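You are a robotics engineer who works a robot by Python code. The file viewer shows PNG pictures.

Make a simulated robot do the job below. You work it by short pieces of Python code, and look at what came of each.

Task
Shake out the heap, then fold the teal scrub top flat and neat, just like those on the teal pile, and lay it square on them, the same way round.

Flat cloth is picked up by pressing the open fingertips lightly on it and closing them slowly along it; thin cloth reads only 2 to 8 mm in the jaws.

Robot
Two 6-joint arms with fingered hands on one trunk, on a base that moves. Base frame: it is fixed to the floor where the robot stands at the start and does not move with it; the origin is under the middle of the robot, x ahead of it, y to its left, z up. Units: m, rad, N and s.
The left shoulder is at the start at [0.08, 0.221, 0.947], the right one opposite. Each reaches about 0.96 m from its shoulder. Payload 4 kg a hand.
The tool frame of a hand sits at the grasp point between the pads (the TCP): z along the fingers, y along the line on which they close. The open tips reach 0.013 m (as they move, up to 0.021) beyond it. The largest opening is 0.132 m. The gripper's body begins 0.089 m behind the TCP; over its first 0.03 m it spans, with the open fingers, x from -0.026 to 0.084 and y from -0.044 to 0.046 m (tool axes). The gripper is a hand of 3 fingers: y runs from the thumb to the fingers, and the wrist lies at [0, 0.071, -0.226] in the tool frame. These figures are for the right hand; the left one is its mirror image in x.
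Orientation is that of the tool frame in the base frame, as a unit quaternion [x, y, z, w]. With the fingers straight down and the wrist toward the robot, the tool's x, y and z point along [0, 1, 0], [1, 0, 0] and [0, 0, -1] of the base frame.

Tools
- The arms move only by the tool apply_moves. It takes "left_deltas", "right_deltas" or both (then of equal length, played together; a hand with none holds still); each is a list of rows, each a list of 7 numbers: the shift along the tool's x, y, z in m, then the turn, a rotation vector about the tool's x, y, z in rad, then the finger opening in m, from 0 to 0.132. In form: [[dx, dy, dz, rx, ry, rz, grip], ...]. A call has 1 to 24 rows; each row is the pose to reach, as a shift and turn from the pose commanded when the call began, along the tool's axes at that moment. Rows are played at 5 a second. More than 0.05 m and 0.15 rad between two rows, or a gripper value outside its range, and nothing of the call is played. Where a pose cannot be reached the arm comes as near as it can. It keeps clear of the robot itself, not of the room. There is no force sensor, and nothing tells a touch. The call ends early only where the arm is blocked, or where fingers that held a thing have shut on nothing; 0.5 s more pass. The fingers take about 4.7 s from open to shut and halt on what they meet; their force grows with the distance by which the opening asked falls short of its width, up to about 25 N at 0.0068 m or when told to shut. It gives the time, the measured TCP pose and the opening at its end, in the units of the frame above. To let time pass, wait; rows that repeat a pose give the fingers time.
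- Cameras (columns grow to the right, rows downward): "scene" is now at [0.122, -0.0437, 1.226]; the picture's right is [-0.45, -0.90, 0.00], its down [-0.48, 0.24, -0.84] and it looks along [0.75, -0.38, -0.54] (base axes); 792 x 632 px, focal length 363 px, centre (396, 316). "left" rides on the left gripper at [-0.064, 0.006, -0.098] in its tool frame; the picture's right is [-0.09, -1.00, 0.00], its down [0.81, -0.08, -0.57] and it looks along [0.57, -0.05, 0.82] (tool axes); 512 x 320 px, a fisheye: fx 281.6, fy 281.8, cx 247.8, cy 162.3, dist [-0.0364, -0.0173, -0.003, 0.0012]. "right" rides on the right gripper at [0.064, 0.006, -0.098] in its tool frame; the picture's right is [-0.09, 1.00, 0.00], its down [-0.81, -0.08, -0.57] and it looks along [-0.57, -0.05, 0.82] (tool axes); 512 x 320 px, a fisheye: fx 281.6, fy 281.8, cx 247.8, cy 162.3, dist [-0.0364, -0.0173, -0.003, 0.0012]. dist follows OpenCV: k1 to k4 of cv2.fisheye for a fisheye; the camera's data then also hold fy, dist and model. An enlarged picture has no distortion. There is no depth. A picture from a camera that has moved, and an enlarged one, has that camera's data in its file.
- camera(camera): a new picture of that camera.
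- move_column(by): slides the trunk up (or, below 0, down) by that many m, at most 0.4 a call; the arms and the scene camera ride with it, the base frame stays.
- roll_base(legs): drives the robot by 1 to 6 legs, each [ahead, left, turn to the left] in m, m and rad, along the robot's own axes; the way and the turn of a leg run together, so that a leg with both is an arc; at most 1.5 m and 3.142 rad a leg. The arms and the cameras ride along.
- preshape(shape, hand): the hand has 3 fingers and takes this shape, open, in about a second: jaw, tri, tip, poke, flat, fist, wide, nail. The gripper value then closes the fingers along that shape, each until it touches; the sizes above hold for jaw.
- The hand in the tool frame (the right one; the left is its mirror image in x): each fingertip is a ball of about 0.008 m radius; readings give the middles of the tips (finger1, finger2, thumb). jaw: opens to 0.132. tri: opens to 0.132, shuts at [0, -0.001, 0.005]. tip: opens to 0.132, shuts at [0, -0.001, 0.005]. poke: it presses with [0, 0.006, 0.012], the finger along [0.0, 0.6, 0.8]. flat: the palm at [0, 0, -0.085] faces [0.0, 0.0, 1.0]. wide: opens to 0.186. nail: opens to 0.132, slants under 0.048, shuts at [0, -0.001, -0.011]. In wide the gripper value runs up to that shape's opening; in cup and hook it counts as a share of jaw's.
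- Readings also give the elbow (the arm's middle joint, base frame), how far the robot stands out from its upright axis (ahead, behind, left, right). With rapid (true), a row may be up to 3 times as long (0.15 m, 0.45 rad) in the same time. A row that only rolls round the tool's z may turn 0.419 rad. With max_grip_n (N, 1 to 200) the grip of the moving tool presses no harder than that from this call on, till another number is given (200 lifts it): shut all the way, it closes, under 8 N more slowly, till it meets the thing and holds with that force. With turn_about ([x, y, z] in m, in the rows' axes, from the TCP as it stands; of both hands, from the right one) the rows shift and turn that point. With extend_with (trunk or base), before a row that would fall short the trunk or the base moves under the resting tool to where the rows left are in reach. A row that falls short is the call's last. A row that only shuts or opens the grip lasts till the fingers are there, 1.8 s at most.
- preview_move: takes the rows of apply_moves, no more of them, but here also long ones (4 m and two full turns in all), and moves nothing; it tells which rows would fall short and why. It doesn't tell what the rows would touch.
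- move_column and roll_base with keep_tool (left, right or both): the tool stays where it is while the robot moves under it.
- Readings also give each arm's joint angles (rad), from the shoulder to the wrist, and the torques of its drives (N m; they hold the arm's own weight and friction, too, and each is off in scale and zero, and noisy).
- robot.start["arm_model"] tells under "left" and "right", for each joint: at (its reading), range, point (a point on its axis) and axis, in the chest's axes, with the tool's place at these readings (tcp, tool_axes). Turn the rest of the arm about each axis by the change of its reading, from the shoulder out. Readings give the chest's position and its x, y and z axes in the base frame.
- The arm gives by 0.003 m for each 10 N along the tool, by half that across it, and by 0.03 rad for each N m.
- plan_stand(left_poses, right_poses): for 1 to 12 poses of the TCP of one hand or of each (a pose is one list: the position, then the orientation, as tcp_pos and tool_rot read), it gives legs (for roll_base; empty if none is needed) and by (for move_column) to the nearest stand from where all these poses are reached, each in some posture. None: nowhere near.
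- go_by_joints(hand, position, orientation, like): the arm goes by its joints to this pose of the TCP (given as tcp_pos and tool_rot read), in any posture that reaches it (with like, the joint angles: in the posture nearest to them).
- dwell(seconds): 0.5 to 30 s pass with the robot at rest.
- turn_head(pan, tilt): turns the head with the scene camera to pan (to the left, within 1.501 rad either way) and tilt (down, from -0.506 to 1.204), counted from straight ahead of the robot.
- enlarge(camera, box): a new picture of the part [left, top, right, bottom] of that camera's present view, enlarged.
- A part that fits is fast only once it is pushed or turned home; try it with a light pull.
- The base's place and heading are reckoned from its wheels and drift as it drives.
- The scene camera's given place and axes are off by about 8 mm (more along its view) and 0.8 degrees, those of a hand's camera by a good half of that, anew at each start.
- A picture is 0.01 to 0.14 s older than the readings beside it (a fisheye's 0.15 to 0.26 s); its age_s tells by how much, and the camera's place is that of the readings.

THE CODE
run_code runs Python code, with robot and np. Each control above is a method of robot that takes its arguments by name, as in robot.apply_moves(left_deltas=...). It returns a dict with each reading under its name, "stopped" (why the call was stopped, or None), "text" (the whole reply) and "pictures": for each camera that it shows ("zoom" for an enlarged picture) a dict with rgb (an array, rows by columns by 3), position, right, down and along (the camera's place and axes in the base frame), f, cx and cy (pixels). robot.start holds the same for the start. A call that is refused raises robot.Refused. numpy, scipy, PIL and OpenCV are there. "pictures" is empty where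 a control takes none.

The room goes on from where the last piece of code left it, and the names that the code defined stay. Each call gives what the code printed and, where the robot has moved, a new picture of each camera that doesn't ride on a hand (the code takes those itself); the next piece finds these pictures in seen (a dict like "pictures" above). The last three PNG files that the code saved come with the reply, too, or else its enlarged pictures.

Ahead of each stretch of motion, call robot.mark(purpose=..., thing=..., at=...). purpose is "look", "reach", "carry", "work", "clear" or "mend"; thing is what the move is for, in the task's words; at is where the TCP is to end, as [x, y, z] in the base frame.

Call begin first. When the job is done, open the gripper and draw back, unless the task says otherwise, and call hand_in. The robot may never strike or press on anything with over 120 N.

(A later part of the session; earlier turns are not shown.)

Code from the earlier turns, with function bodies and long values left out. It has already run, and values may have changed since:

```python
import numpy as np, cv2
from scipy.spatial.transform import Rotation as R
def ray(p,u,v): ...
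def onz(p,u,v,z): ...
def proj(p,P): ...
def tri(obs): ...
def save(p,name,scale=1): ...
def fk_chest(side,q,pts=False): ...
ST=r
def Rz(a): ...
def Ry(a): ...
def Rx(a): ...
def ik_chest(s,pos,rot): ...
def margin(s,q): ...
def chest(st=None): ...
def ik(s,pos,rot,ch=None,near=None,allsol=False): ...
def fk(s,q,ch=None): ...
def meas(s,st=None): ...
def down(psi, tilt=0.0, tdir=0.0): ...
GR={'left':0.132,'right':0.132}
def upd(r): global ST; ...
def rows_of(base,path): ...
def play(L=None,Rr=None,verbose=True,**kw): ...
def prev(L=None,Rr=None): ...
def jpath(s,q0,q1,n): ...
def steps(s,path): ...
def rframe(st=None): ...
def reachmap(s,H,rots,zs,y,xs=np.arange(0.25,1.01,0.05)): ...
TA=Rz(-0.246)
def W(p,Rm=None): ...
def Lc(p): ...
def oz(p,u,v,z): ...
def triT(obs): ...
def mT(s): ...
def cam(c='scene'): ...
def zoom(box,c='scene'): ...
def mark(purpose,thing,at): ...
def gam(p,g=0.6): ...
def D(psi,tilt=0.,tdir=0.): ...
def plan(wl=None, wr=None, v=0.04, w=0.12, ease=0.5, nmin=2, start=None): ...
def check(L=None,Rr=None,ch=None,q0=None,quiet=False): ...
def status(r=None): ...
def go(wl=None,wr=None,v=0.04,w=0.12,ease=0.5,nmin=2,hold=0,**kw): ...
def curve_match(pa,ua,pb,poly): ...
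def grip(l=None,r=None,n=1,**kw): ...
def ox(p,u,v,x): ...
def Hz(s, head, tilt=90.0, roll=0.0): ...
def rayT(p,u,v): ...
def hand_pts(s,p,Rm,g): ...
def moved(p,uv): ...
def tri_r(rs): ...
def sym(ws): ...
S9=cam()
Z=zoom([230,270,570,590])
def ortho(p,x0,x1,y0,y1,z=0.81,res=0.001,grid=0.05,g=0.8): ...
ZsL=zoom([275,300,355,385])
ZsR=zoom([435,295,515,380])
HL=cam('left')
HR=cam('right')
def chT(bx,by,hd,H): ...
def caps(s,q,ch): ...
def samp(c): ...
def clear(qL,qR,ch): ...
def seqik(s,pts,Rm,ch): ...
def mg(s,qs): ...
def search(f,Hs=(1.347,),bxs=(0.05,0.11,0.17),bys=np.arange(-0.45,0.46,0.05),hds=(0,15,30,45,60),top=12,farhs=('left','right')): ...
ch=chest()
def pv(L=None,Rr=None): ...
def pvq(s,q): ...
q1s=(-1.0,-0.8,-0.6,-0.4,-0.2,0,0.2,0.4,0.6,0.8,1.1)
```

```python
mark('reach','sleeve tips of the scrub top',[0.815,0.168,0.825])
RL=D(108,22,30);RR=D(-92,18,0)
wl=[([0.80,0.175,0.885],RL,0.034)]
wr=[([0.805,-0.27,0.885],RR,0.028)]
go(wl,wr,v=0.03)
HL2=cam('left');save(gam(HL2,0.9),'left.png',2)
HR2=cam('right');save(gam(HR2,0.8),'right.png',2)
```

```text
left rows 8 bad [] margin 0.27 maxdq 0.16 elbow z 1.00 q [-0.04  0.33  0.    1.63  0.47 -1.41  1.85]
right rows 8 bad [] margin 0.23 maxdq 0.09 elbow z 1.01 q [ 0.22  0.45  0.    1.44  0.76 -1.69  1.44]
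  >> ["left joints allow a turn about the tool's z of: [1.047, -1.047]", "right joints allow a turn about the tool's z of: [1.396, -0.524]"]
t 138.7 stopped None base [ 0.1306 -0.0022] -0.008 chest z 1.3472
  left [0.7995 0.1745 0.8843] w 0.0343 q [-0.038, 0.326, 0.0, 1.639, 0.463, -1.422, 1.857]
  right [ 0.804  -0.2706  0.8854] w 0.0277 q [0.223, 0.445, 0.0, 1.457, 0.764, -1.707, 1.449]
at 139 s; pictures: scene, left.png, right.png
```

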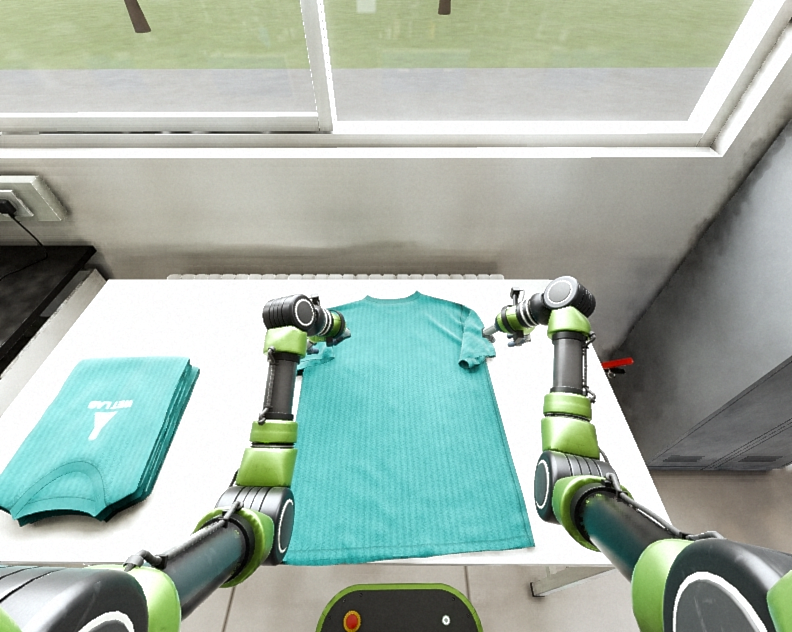

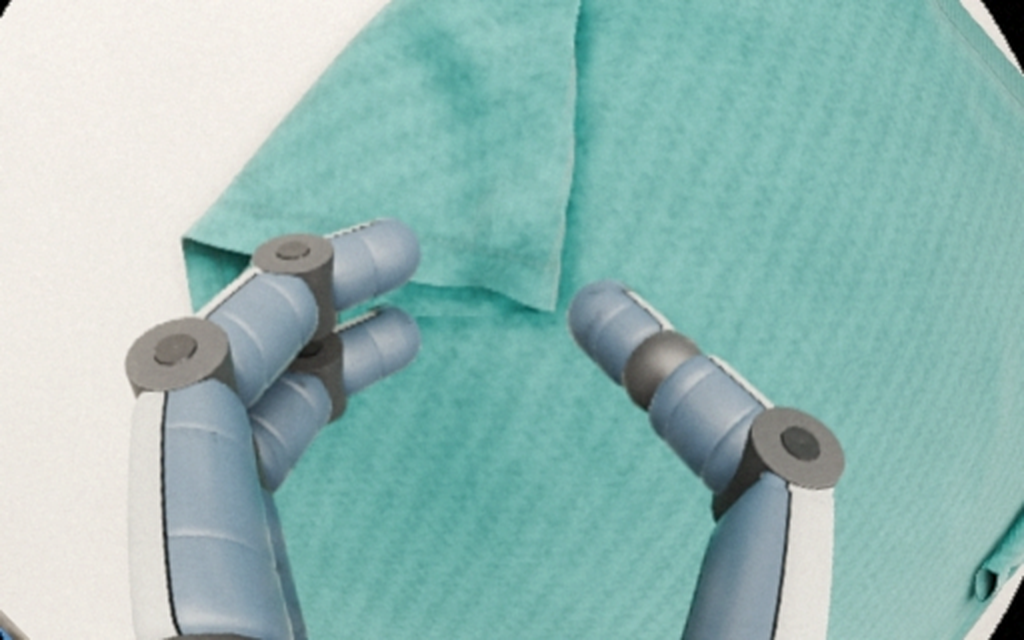

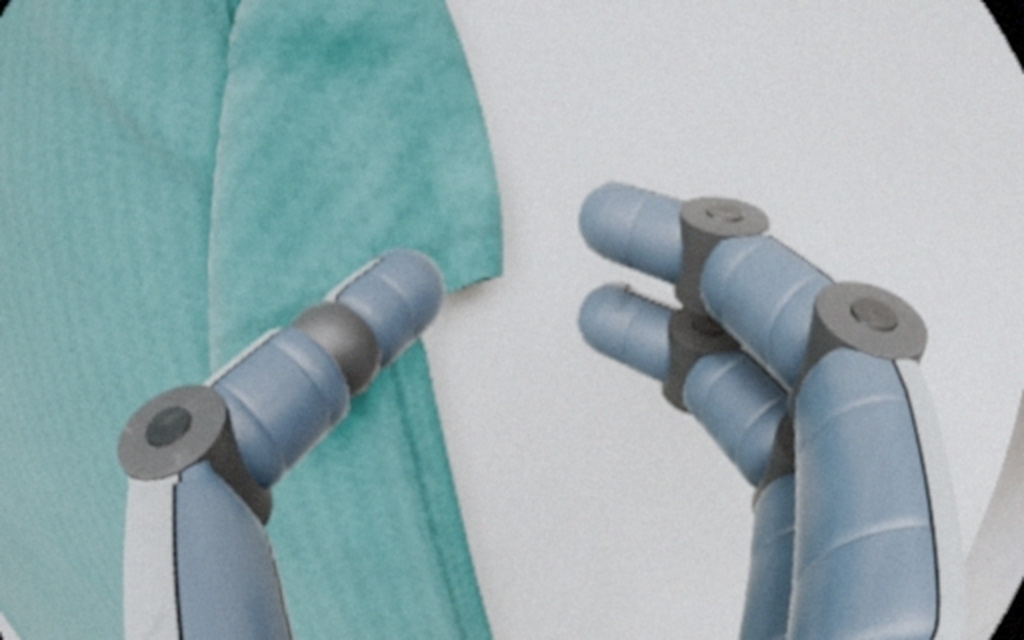

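```python
print('L tip',triT([(HL,836/2,331/2),(HL2,556/2,310/2)]),triT([(ZsL,546,430),(HL2,556/2,310/2)]))
print('R tip',triT([(ZsR,552,460),(HR2,502/2,275/2)]))
for z in (0.81,0.82):
    print(z,'L ridge',[oz(HL2,u/2,v/2,z) for u,v in ((556,310),(567,210),(577,130),(578,20))])
    print(z,'R ridge',[oz(HR2,u/2,v/2,z) for u,v in ((502,275),(498,190),(478,100),(447,0))],'body edge',oz(HR2,425/2,345/2,z))
print(curve_match(HL2,(567/2,210/2),HL,[(836/2,331/2),(812/2,275/2),(765/2,220/2),(720/2,165/2)]))
Za=zoom([200,60,340,200],'left');save(gam(Za,1.2),'z0.png',1.5)
Zb=zoom([170,50,310,190],'right');save(gam(Zb,1.0),'z1.png',1.5)
```

```text
L tip (array([0.7943, 0.153 , 0.8105]), array([0.0029, 0.0029])) (array([0.7934, 0.1529, 0.8201]), array([0.0001, 0.0001]))
R tip (array([ 0.7962, -0.2676,  0.8145]), array([0.0011, 0.0011]))
0.81 L ridge [array([0.7918, 0.1514, 0.81  ]), array([0.8244, 0.1624, 0.81  ]), array([0.8507, 0.1705, 0.81  ]), array([0.8877, 0.1859, 0.81  ])]
0.81 R ridge [array([ 0.7948, -0.2684,  0.81  ]), array([ 0.8239, -0.2706,  0.81  ]), array([ 0.8551, -0.2678,  0.81  ]), array([ 0.8925, -0.2618,  0.81  ])] body edge [ 0.7726 -0.2379  0.81  ]
0.82 L ridge [array([0.7934, 0.1528, 0.82  ]), array([0.8243, 0.1633, 0.82  ]), array([0.8493, 0.1709, 0.82  ]), array([0.8843, 0.1855, 0.82  ])]
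0.82 R ridge [array([ 0.797, -0.269,  0.82 ]), array([ 0.8245, -0.271 ,  0.82  ]), array([ 0.854 , -0.2684,  0.82  ]), array([ 0.8895, -0.2627,  0.82  ])] body edge [ 0.7759 -0.2401  0.82  ]
(array([0.8243, 0.1631, 0.8185]), np.float64(0.0001), array([408., 142.]))
at 139 s; pictures: z0.png, z1.png
```

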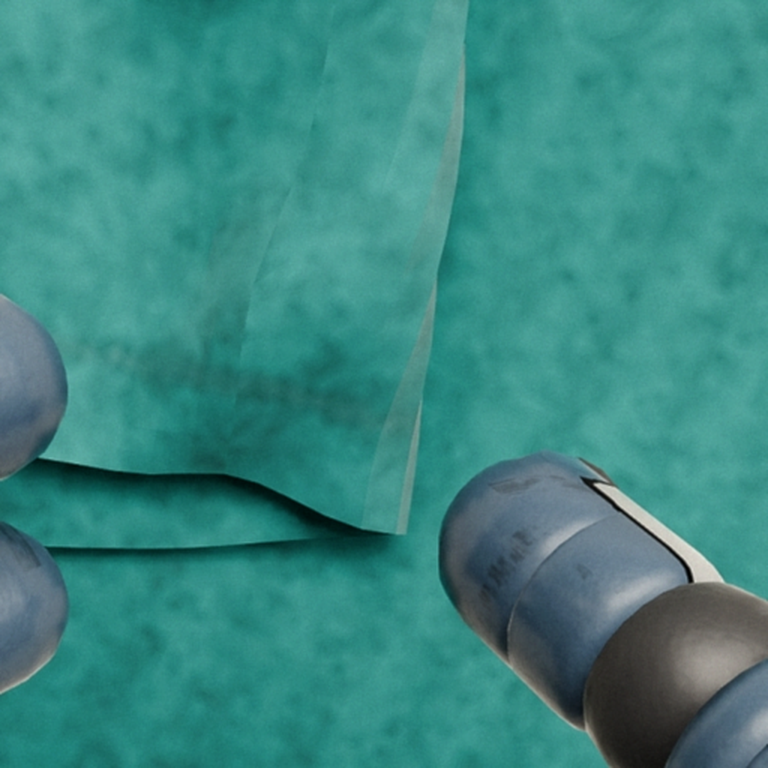

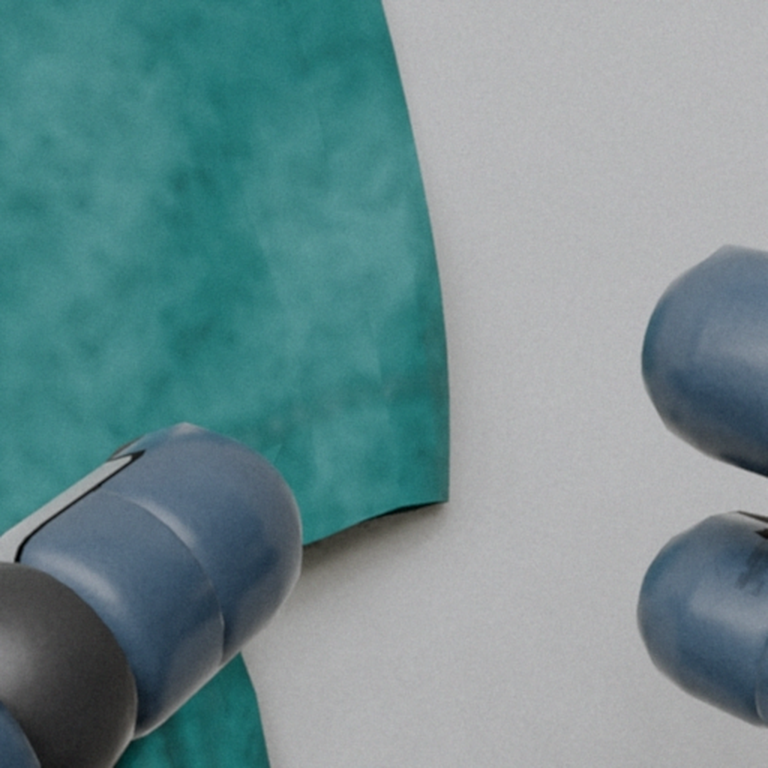

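```python
RL=D(108,24,45)
go([([0.808,0.168,0.85],RL,0.034),([0.810,0.170,0.824],RL,0.034)],[([0.813,-0.269,0.85],RR,0.028),([0.816,-0.268,0.819],RR,0.028)],v=0.015)
print(ST['left_fingertips'],ST['right_fingertips'])
def hands(g=(1.1,0.9)):
    global HL,HR
    HL=cam('left');HR=cam('right')
    save(np.hstack([gam(HL,g[0]),gam(HR,g[1])]),'hands.png',1.6)
hands()
```

```text
left rows 6 bad [] margin 0.61 maxdq 0.05 elbow z 1.01 q [-0.09  0.35  0.    1.43  0.35 -1.27  1.83]
right rows 6 bad [] margin 0.33 maxdq 0.04 elbow z 1.03 q [ 0.21  0.46  0.    1.24  0.76 -1.55  1.31]
  >> ["left joints allow a turn about the tool's z of: [1.571, -0.873]", "right joints allow a turn about the tool's z of: [1.396, -4.538]"]
t 140.5 stopped None base [ 0.1305 -0.0023] -0.008 chest z 1.3478
  left [0.8111 0.1668 0.8377] w 0.0359 q [-0.091, 0.356, 0.0, 1.45, 0.361, -1.279, 1.836]
  right [ 0.8163 -0.2709  0.8352] w 0.0304 q [0.209, 0.469, 0.0, 1.26, 0.742, -1.571, 1.333]
[[-0.0127, 0.0252, 0.0055], [0.0114, 0.0258, 0.0051], [0.0, -0.0232, 0.0024]] [[0.0116, 0.0223, 0.0043], [-0.0125, 0.0204, 0.0012], [0.0004, -0.0223, 0.0036]]
at 141 s; pictures: scene, hands.png
```

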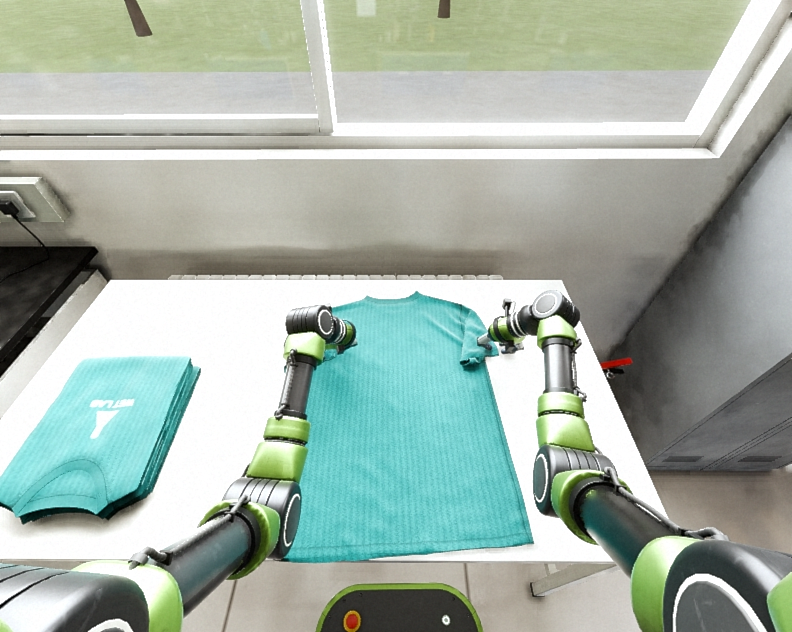

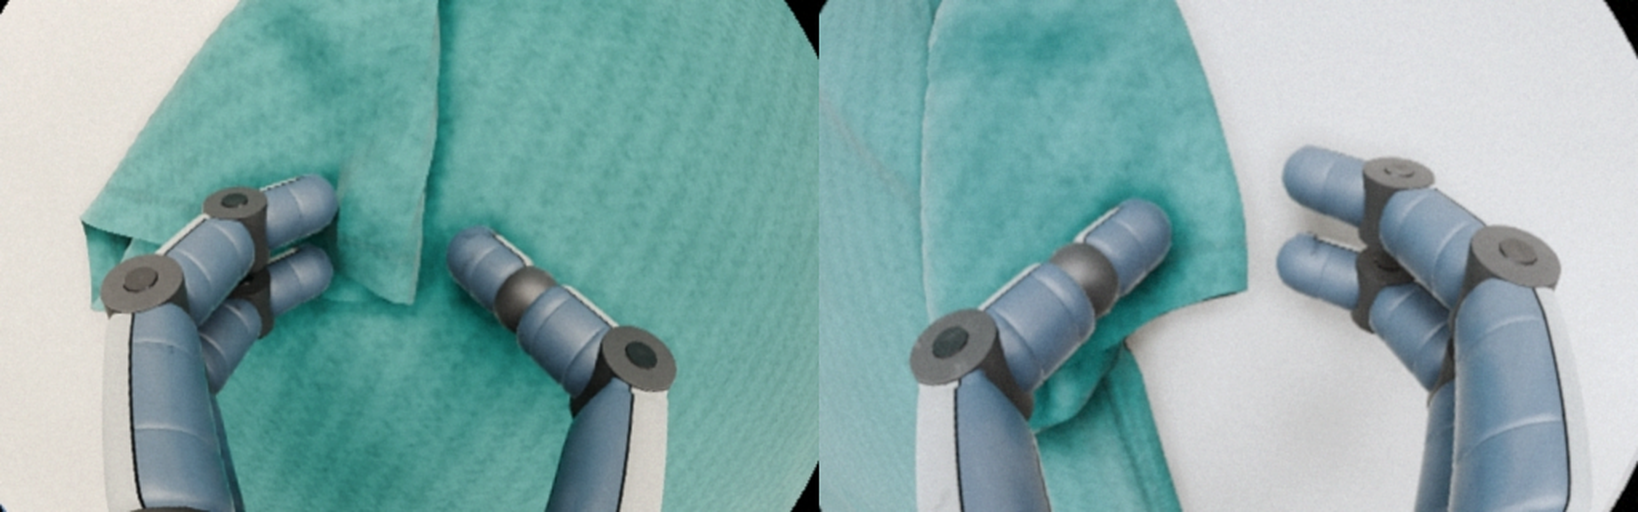

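```python
TZ=0.821
CMD={'left':W([0.810,0.170,0.824],RL),'right':W([0.816,-0.268,0.819],RR)}
def cbase(s):
    p,Rm=meas(s)
    if s in CMD and (np.linalg.norm(CMD[s][0]-p)>0.0025 or R.from_matrix(Rm.T@CMD[s][1]).magnitude()>0.02): return CMD[s]
    return p,Rm
def mT(s):
    p,Rm=meas(s);return Lc(p),TA.T@Rm
def play(L=None,Rr=None,verbose=True,**kw):
    paths={s:p for s,p in (('left',L),('right',Rr)) if p is not None}
    n=max(len(p) for p in paths.values())
    for s in paths: paths[s]=list(paths[s])+[paths[s][-1]]*(n-len(paths[s]))
    base={s:cbase(s) for s in paths}
    k=int(np.ceil(n/24));cuts=[round(i*n/k) for i in range(k+1)]
    for a,b in zip(cuts[:-1],cuts[1:]):
        args={s+'_deltas':rows_of(base[s],paths[s][a:b]) for s in paths}
        r=upd(robot.apply_moves(**args,**kw))
        for s in paths: base[s]=(np.array(paths[s][b-1][0]),paths[s][b-1][1]);GR[s]=paths[s][b-1][2];CMD[s]=base[s]
        extra=[l for l in r['text'].split('\n') if not any(l.startswith(x) for x in ('clock','left_','right_','trunk travel','robot x','stands out','chest ','head pan','left joints allow','right joints allow'))]
        if extra: print('  >>',extra)
        if r['stopped']: print('STOPPED',r['stopped']);CMD.clear();break
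    if verbose:
        status()
        for s in paths:
            if s in CMD: print('  off',s,(meas(s)[0]-CMD[s][0])@TA,'low',np.round(tips(s)[:,2]-0.008,4))
    return r
def tips(s):
    p,Rm=mT(s);return p+np.array(ST[s+'_fingertips'])@Rm.T
def roll(legs,**kw):
    r=upd(robot.roll_base(legs=[[float(x) for x in l] for l in legs],**kw));CMD.clear();status();return r
mark('mend','sleeve tips: ease the press',[0.812,0.17,0.841])
go([([0.811,0.168,0.8415],RL,0.034)],[([0.816,-0.269,0.8372],RR,0.028)],v=0.012,nmin=2)
hands()
```

```text
left rows 2 bad [] margin 0.71 maxdq 0.02 elbow z 1.01 q [-0.09  0.38  0.    1.43  0.35 -1.3   1.85]
right rows 2 bad [] margin 0.44 maxdq 0.02 elbow z 1.03 q [ 0.21  0.48  0.    1.24  0.75 -1.57  1.33]
t 141.9 stopped None base [ 0.1306 -0.002 ] -0.008 chest z 1.347
  left [0.811  0.1698 0.8431] w 0.0343 q [-0.094, 0.36, 0.0, 1.478, 0.344, -1.323, 1.85]
  right [ 0.8173 -0.2679  0.8404] w 0.0246 q [0.209, 0.464, 0.0, 1.295, 0.747, -1.595, 1.358]
  off left [-0.      0.0018  0.0016] low [0.8394 0.8304 0.8242]
  off right [0.0013 0.0011 0.0032] low [0.8317 0.8232 0.8287]
at 142 s; pictures: scene, hands.png
```

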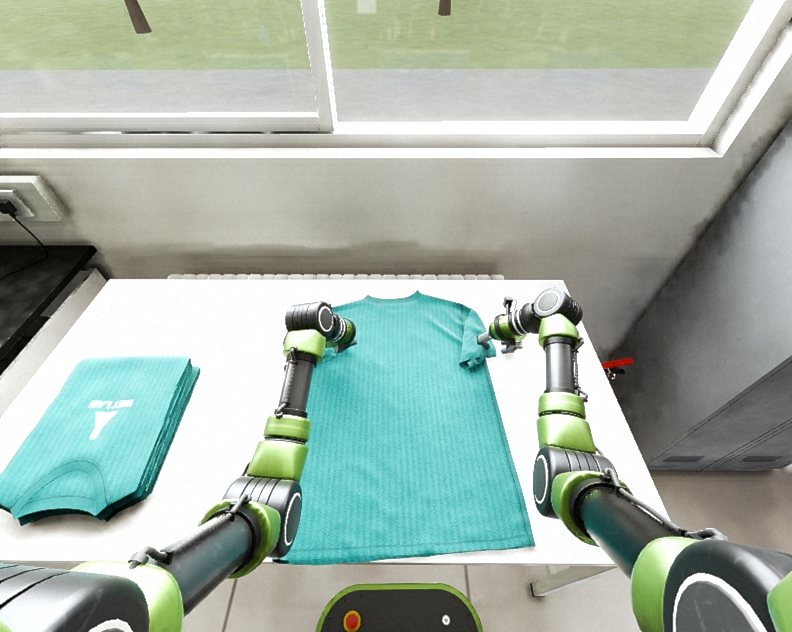

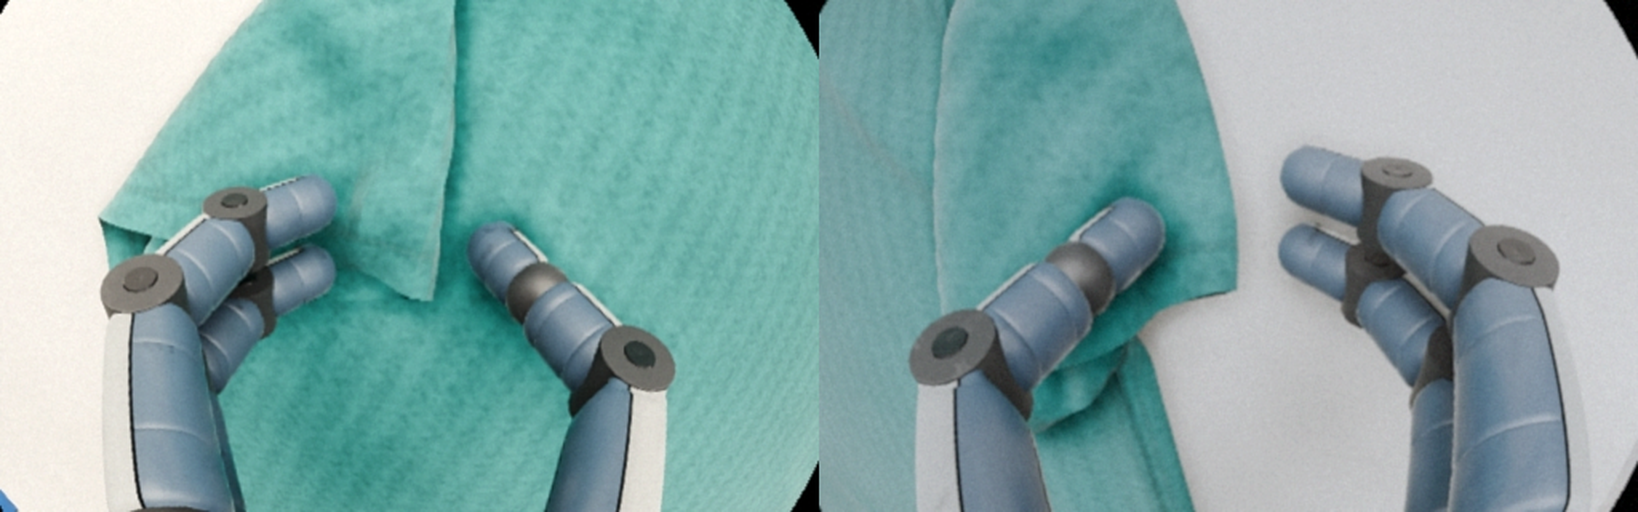

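```python
TZ=0.823
mark('reach','sleeve tips of the scrub top',[0.813,0.168,0.843])
L=[(*W([0.813,0.167,0.8445],RL),0.034)]+[(*W([0.813,0.167,z],RL),0.0) for z in (0.8445,0.844,0.8435,0.843,0.843,0.843,0.843,0.843)]
Rr=[(*W([0.817,-0.266,0.8395],RR),0.025)]+[(*W([0.817,-0.264,0.8395],RR),0.0)]*8
play(L,Rr)
print(ST['left_fingertips'],ST['right_fingertips'])
hands()
```

```text
t 144.4 stopped None base [ 0.1306 -0.0022] -0.008 chest z 1.3472
  left [0.8132 0.1659 0.8417] w 0.0035 q [-0.101, 0.37, 0.0, 1.463, 0.335, -1.323, 1.868]
  right [ 0.8178 -0.264   0.8391] w 0.0 q [0.204, 0.461, 0.0, 1.3, 0.75, -1.59, 1.361]
  off left [ 0.0002 -0.0011 -0.0013] low [0.8361 0.8288 0.8355]
  off right [ 0.0008  0.     -0.0004] low [0.8296 0.8217 0.8276]
[[-0.0121, 0.0024, 0.0026], [0.0111, 0.0027, 0.0016], [0.0002, 0.0005, -0.0019]] [[0.0122, 0.0013, 0.0055], [-0.012, 0.0013, 0.006], [0.0008, -0.0017, 0.004]]
at 145 s; pictures: scene, hands.png
```

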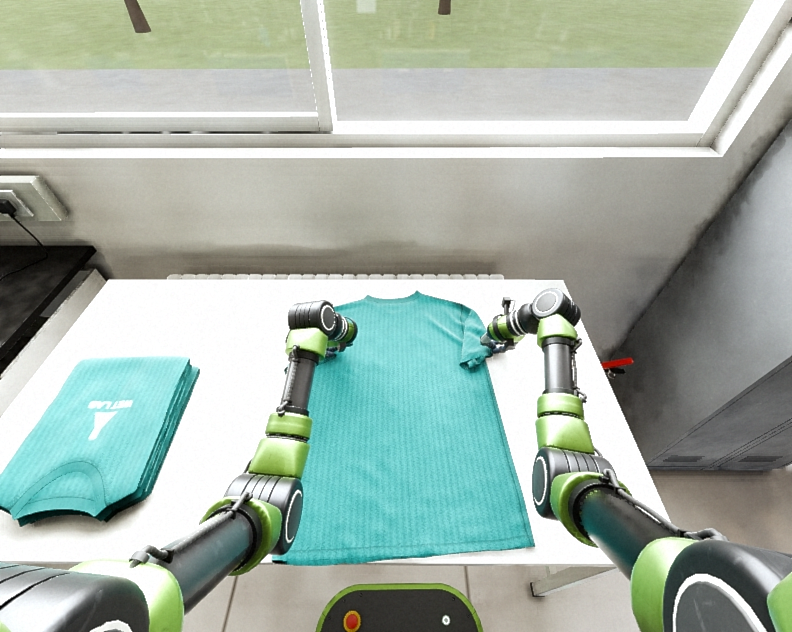

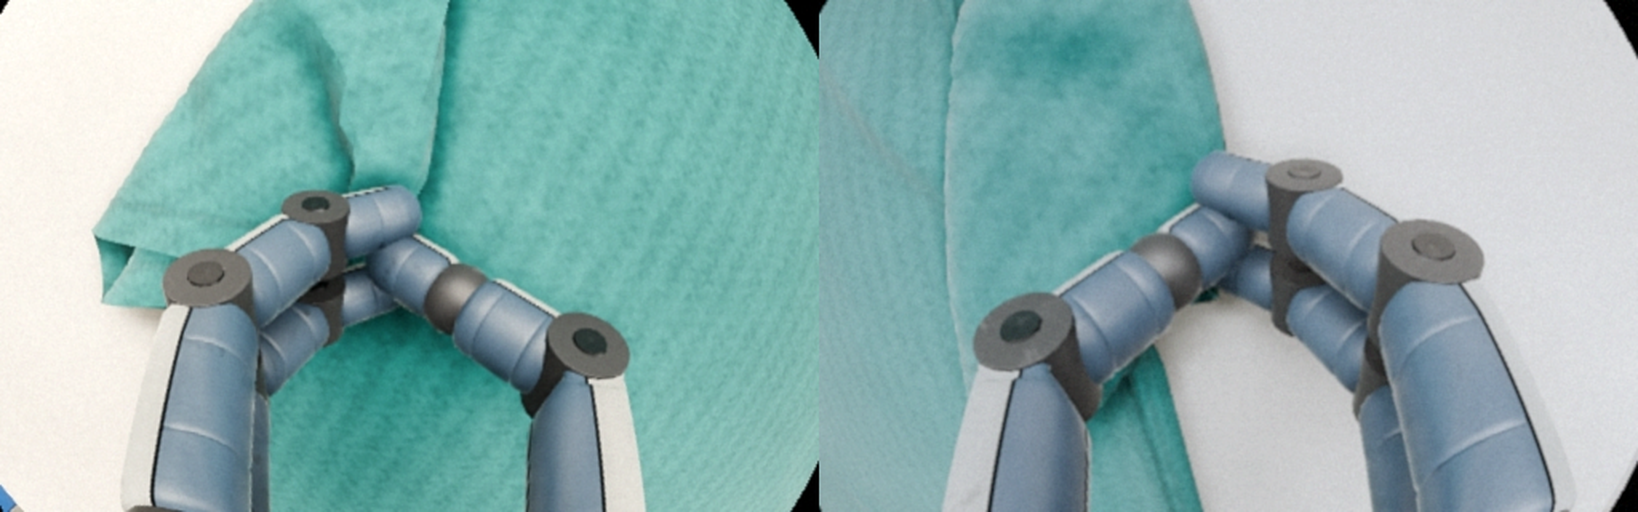

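```python
Za=zoom([180,80,320,220],'left');Zb=zoom([180,70,320,210],'right')
save(np.hstack([gam(Za,1.0),gam(Zb,0.8)]),'z0.png',1.5)
Zc=zoom([450,300,530,380]);save(gam(Zc,0.8),'z1.png')
```

```text
at 145 s; pictures: z0.png, z1.png
```

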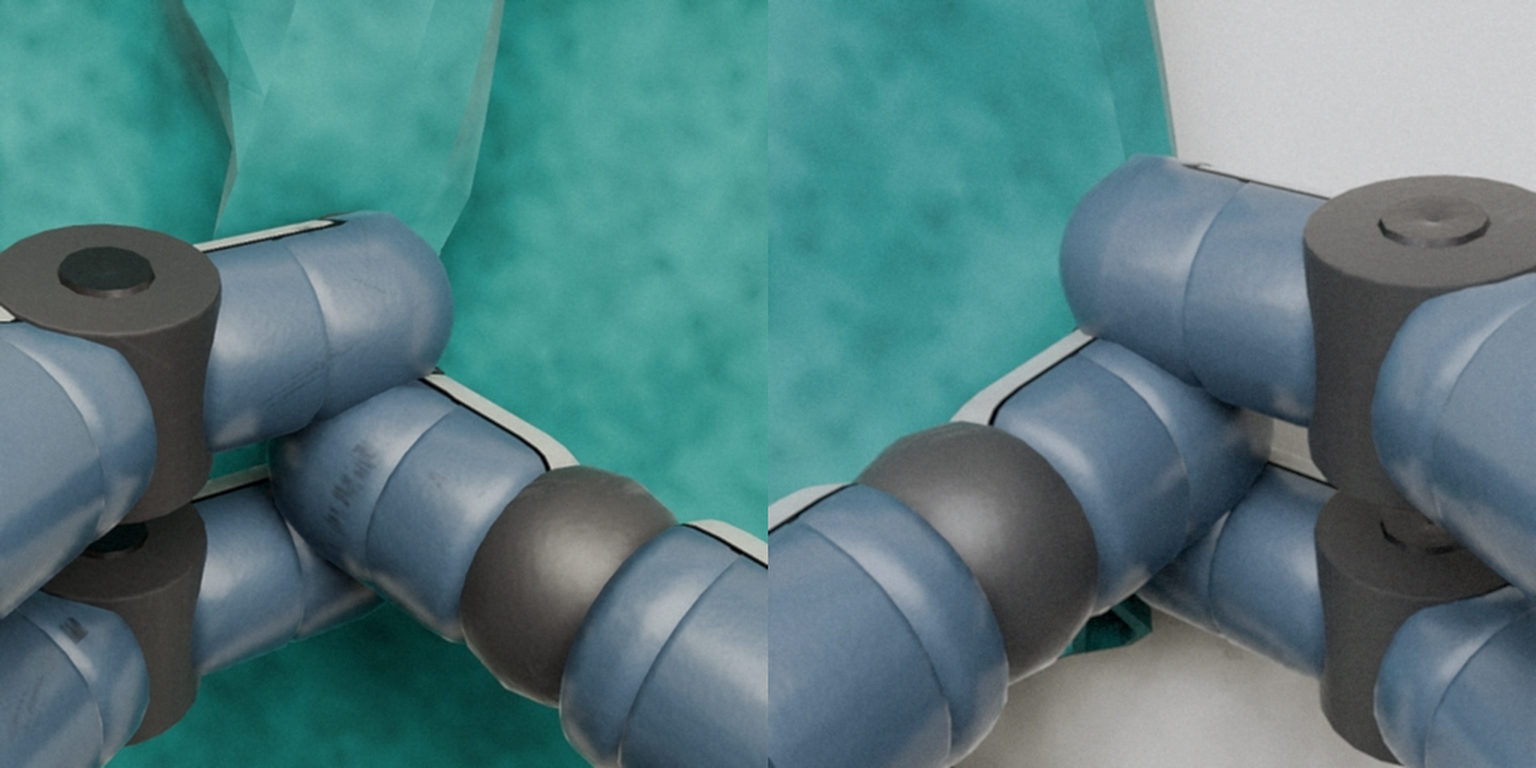

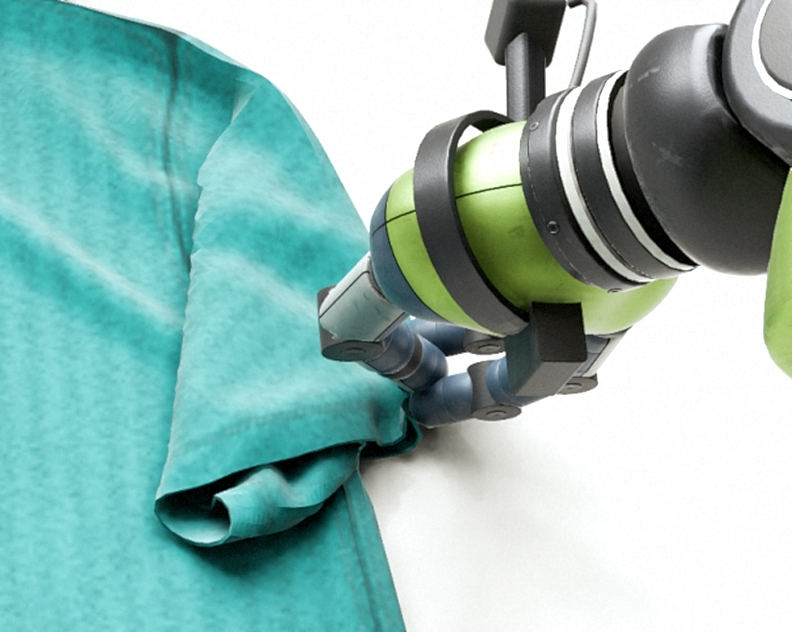

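```python
mark('work','spread the sleeves',[0.815,0.18,0.875])
go([([0.815,0.175,0.872],RL,0.0)],[([0.82,-0.272,0.868],RR,0.0)],v=0.015)
hands()
Zc=zoom([450,300,530,380]);save(gam(Zc,0.8),'z1.png')
```

```text
left rows 3 bad [] margin 0.61 maxdq 0.03 elbow z 1.01 q [-0.08  0.39  0.    1.52  0.35 -1.39  1.87]
right rows 3 bad [] margin 0.36 maxdq 0.02 elbow z 1.03 q [ 0.22  0.48  0.    1.34  0.76 -1.64  1.39]
t 145.8 stopped None base [ 0.1306 -0.0022] -0.008 chest z 1.3472
  left [0.8157 0.1749 0.8717] w 0.0008 q [-0.082, 0.384, 0.0, 1.529, 0.344, -1.4, 1.866]
  right [ 0.8198 -0.2723  0.8678] w 0.0 q [0.218, 0.48, 0.0, 1.353, 0.756, -1.651, 1.401]
  off left [ 0.0007 -0.0001 -0.0003] low [0.8662 0.8573 0.8641]
  off right [-0.0002 -0.0003 -0.0002] low [0.858  0.8502 0.8558]
at 147 s; pictures: scene, hands.png, z1.png
```

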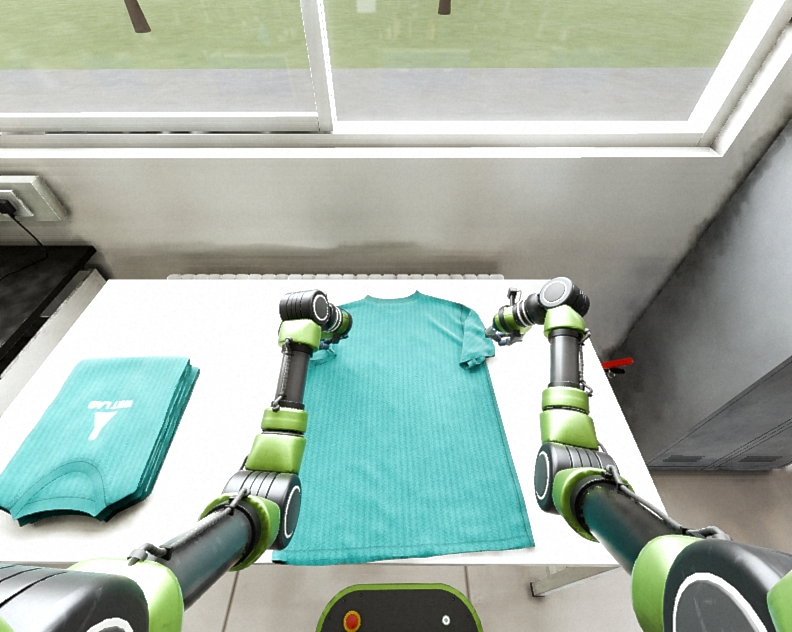

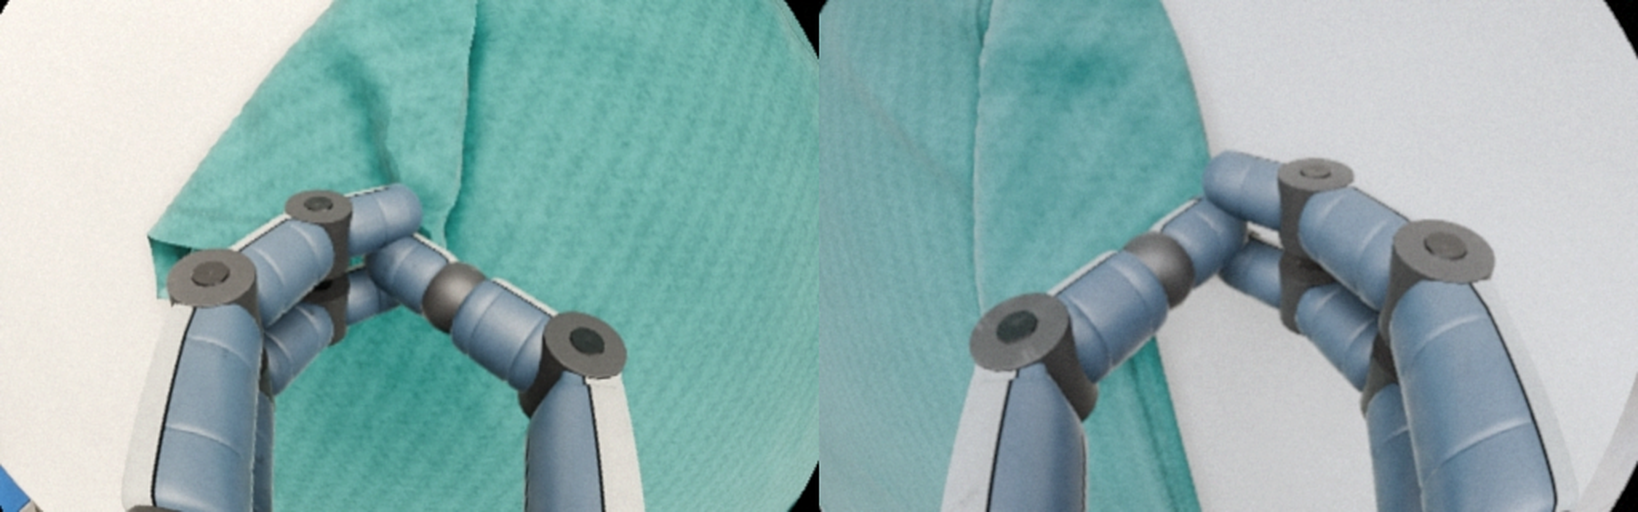

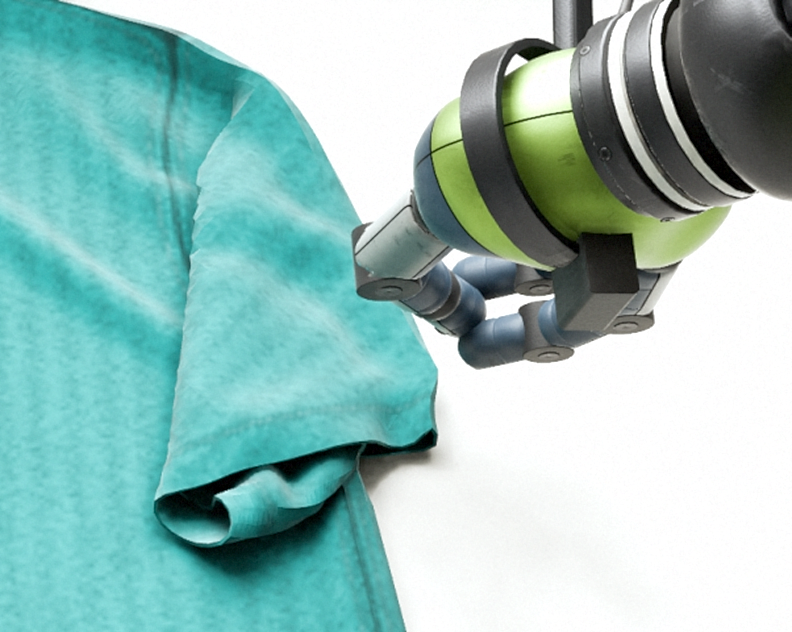

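```python
mark('mend','sleeve tips: grip anew',[0.825,0.207,0.84])
RL=D(108,0);RR=D(-168,0)
wl=[([0.825,0.205,0.865],RL,0.055)];wr=[([0.838,-0.258,0.865],RR,0.05)]
go(wl,wr,v=0.03)
print(ST['left_fingertips'],ST['right_fingertips'])
hands()
def drawpts(p,P,g=1.0,scale=1):
    im=np.ascontiguousarray(cv2.resize(gam(p,g),None,fx=scale,fy=scale,interpolation=cv2.INTER_CUBIC))
    for uv in proj(p,W(np.atleast_2d(P))): cv2.circle(im,(int(uv[0]*scale),int(uv[1]*scale)),4,(255,0,0),-1)
    return im
def land(s,z=0.826):
    T=tips(s).copy();T[:,2]=z;return T
save(np.hstack([drawpts(HL,land('left'),1.1,1.6),drawpts(HR,land('right'),0.9,1.6)]),'hands.png')
```

```text
left rows 12 bad [] margin 0.44 maxdq 0.04 elbow z 1.02 q [ 0.09  0.61  0.    1.15  0.68 -1.57  1.86]
right rows 12 bad [] margin 0.18 maxdq 0.15 elbow z 1.03 q [ 0.09  0.52  0.    1.31  0.21 -1.16  2.82]
t 150.0 stopped None base [ 0.1306 -0.0022] -0.008 chest z 1.3472
  left [0.8244 0.2054 0.865 ] w 0.0538 q [0.096, 0.604, 0.0, 1.171, 0.679, -1.585, 1.873]
  right [ 0.8382 -0.2573  0.8656] w 0.0495 q [0.086, 0.508, 0.0, 1.333, 0.208, -1.168, 2.826]
  off left [-0.0006  0.0004  0.    ] low [0.8511 0.8506 0.8537]
  off right [0.0002 0.0007 0.0006] low [0.8525 0.8513 0.8538]
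[[-0.0126, 0.035, 0.0058], [0.0124, 0.0353, 0.0064], [0.0008, -0.0377, 0.0034]] [[0.0117, 0.0336, 0.005], [-0.0118, 0.0321, 0.0061], [-0.0003, -0.0341, 0.0039]]
at 150 s; pictures: scene, hands.png
```

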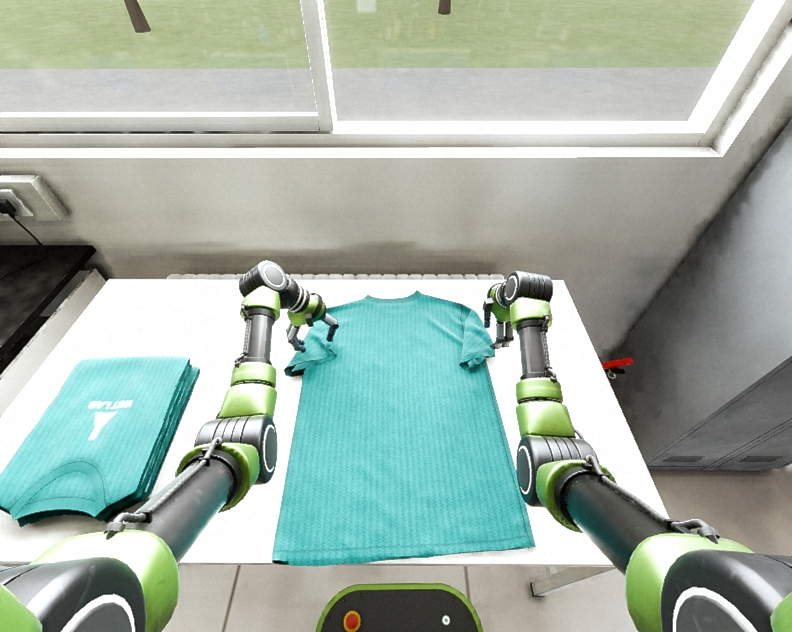

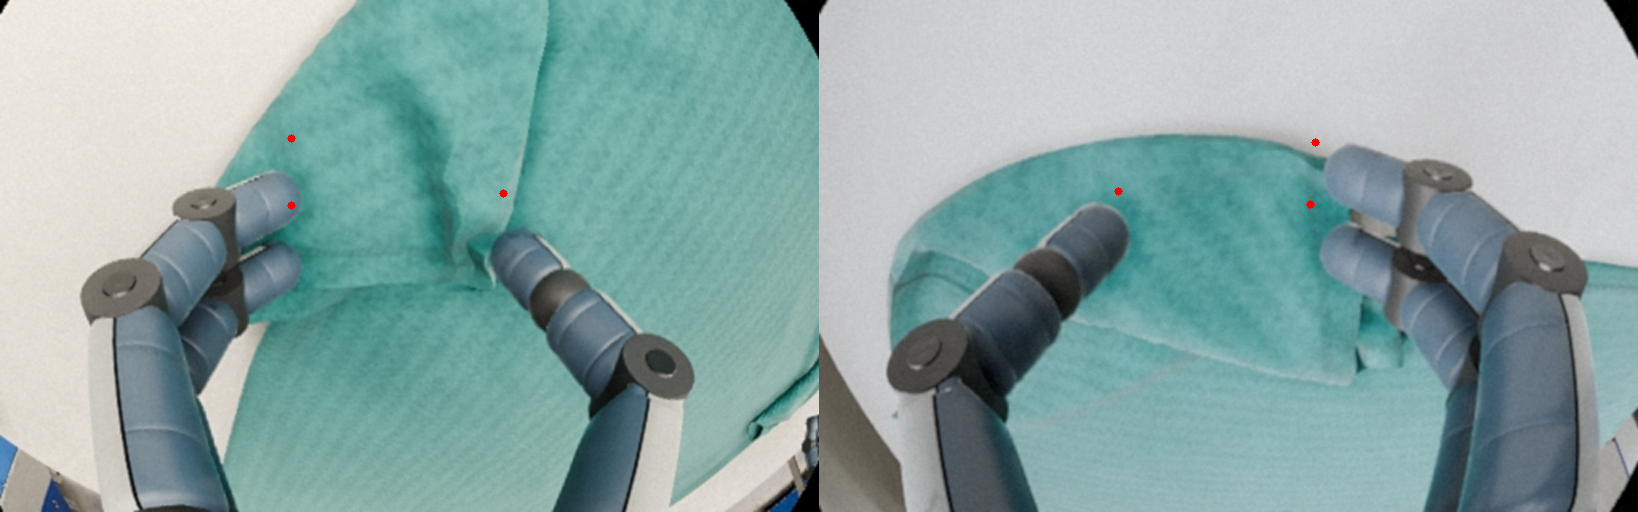

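```python
RL=D(108,2,108);RR=D(-168,2,-168)
go([([0.819,0.207,0.838],RL,0.055)],[([0.838,-0.252,0.835],RR,0.05)],v=0.012)
hands();save(np.hstack([gam(HL,1.1),gam(HR,0.9)]),'h0.png',1.6)
grip(l=0.0,r=0.0)
print(ST['left_fingertips'],ST['right_fingertips'],tips('left')[:,2]-0.008,tips('right')[:,2]-0.008)
hands()
```

```text
left rows 3 bad [] margin 0.45 maxdq 0.03 elbow z 1.06 q [ 0.08  0.59  0.    1.11  0.65 -1.53  1.84]
right rows 3 bad [] margin 0.18 maxdq 0.04 elbow z 1.04 q [ 0.07  0.53  0.    1.21  0.2  -1.1   2.82]
t 151.1 stopped None base [ 0.1306 -0.0022] -0.008 chest z 1.3474
  left [0.8195 0.206  0.8386] w 0.0542 q [0.086, 0.59, 0.0, 1.124, 0.646, -1.539, 1.845]
  right [ 0.8382 -0.2524  0.8364] w 0.0499 q [0.072, 0.522, 0.0, 1.234, 0.19, -1.112, 2.827]
  off left [ 0.0005 -0.001   0.0006] low [0.8259 0.8253 0.826 ]
  off right [ 0.0002 -0.0004  0.0014] low [0.8246 0.8249 0.8234]
t 154.2 stopped None base [ 0.1306 -0.0022] -0.008 chest z 1.3472
  left [0.8191 0.2066 0.8388] w 0.0047 q [0.086, 0.59, 0.0, 1.126, 0.644, -1.541, 1.845]
  right [ 0.8381 -0.2518  0.8362] w 0.0 q [0.07, 0.522, 0.0, 1.23, 0.192, -1.112, 2.827]
[[-0.0119, 0.0035, 0.0055], [0.0117, 0.0047, 0.0066], [-0.0008, -0.0163, 0.0041]] [[0.0121, 0.0046, 0.0061], [-0.0127, 0.0043, 0.005], [0.0006, -0.0091, 0.0043]] [0.8254 0.8244 0.8261] [0.8223 0.8233 0.8236]
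at 154 s; pictures: scene, h0.png, hands.png
```

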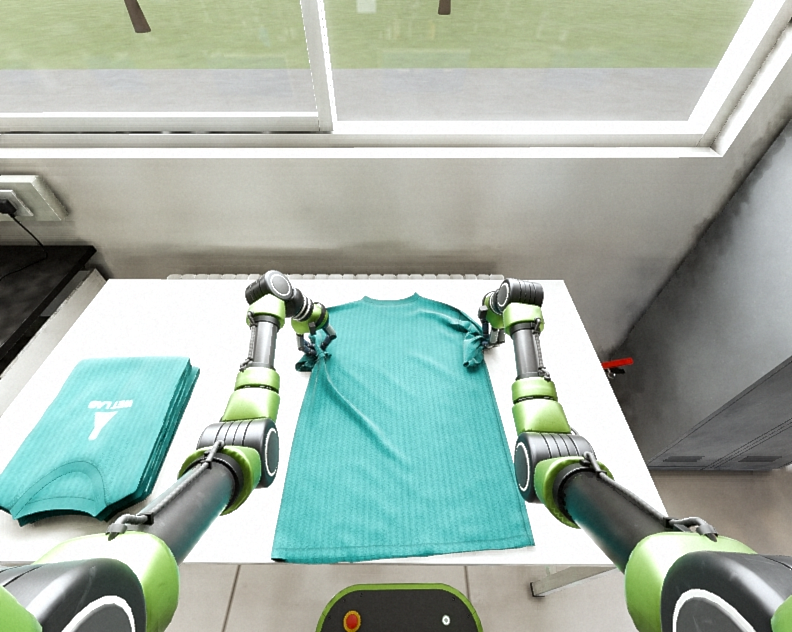

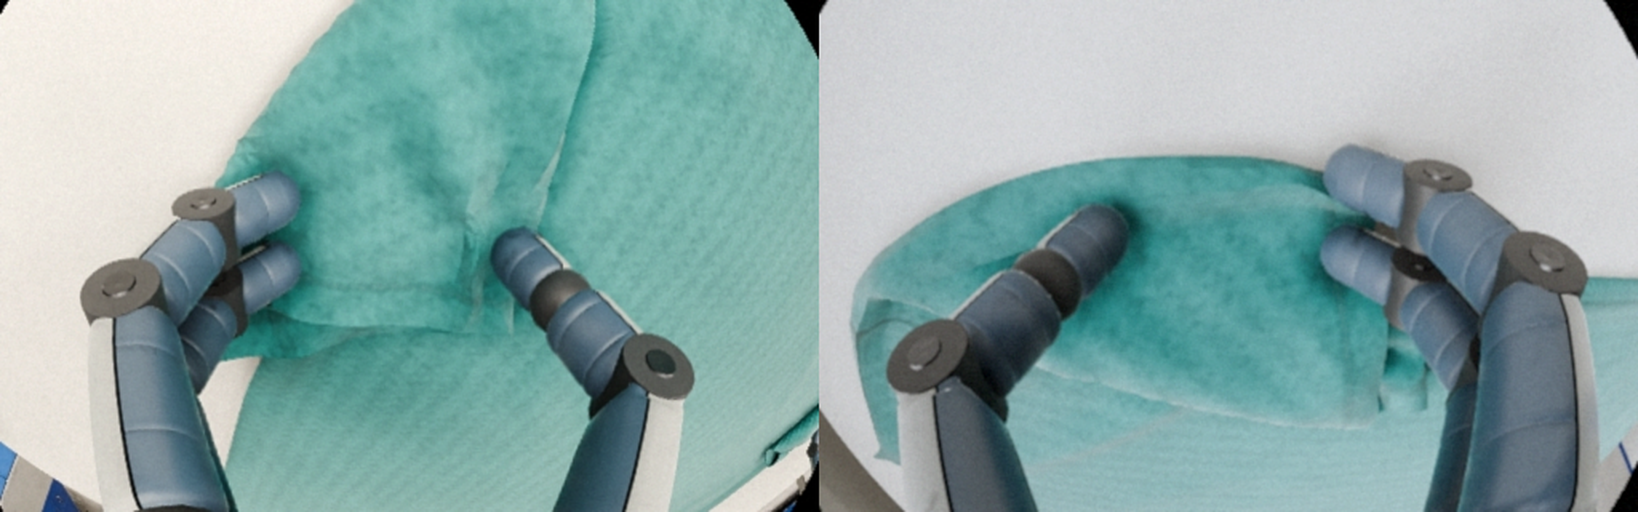

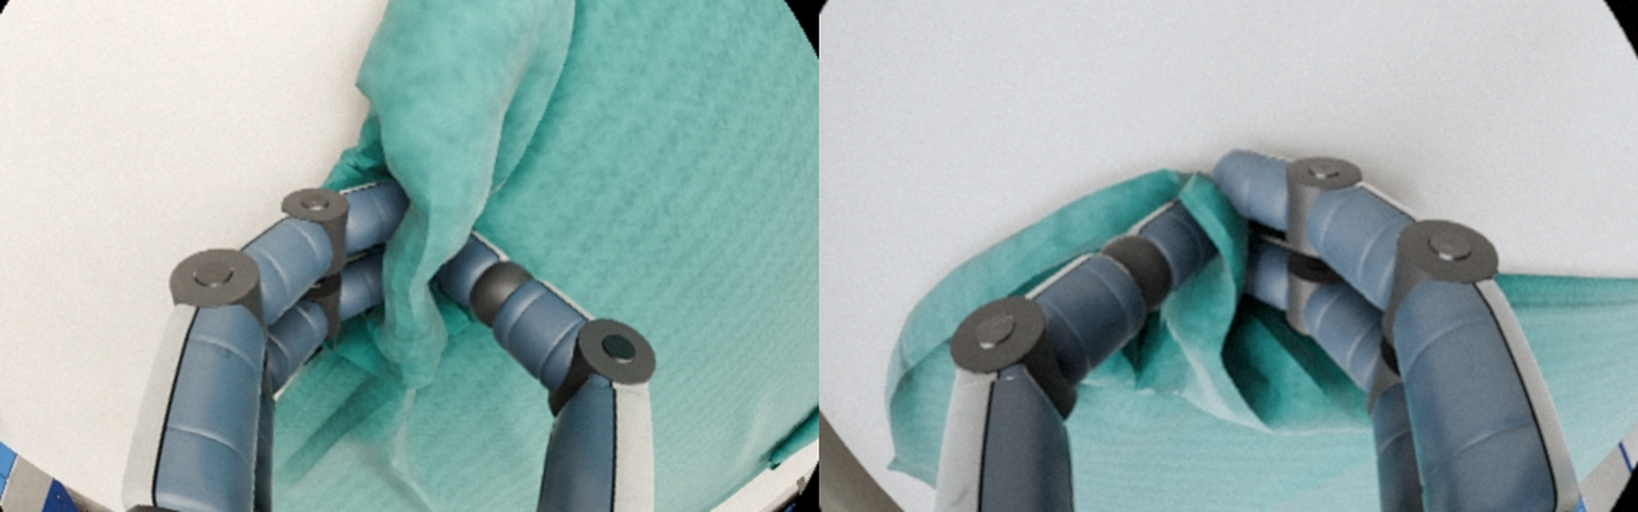

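```python
mark('work','spread the sleeves',[0.83,0.24,0.88])
go([([0.823,0.222,0.875],RL,0.0)],[([0.855,-0.272,0.872],D(-155,0),0.0)],v=0.02)
hands()
Zc=zoom([265,280,385,400]);save(gam(Zc,0.8),'z1.png')
Zd=zoom([420,280,540,400]);save(gam(Zd,0.8),'z2.png')
```

```text
left rows 3 bad [] margin 0.39 maxdq 0.03 elbow z 1.06 q [ 0.11  0.62  0.    1.17  0.65 -1.61  1.87]
right rows 3 bad [] margin 0.27 maxdq 0.12 elbow z 1.05 q [ 0.13  0.6   0.    1.2   0.39 -1.2   2.54]
t 155.3 stopped None base [ 0.1306 -0.0022] -0.008 chest z 1.3472
  left [0.8229 0.2217 0.8738] w 0.0047 q [0.11, 0.613, 0.0, 1.189, 0.649, -1.625, 1.876]
  right [ 0.855  -0.2724  0.8705] w 0.0 q [0.134, 0.588, 0.0, 1.216, 0.382, -1.213, 2.541]
  off left [-0.0001 -0.0003 -0.0012] low [0.8604 0.8594 0.8611]
  off right [-0.     -0.0004 -0.0015] low [0.8564 0.8575 0.8582]
at 156 s; pictures: scene, hands.png, z1.png, z2.png
```

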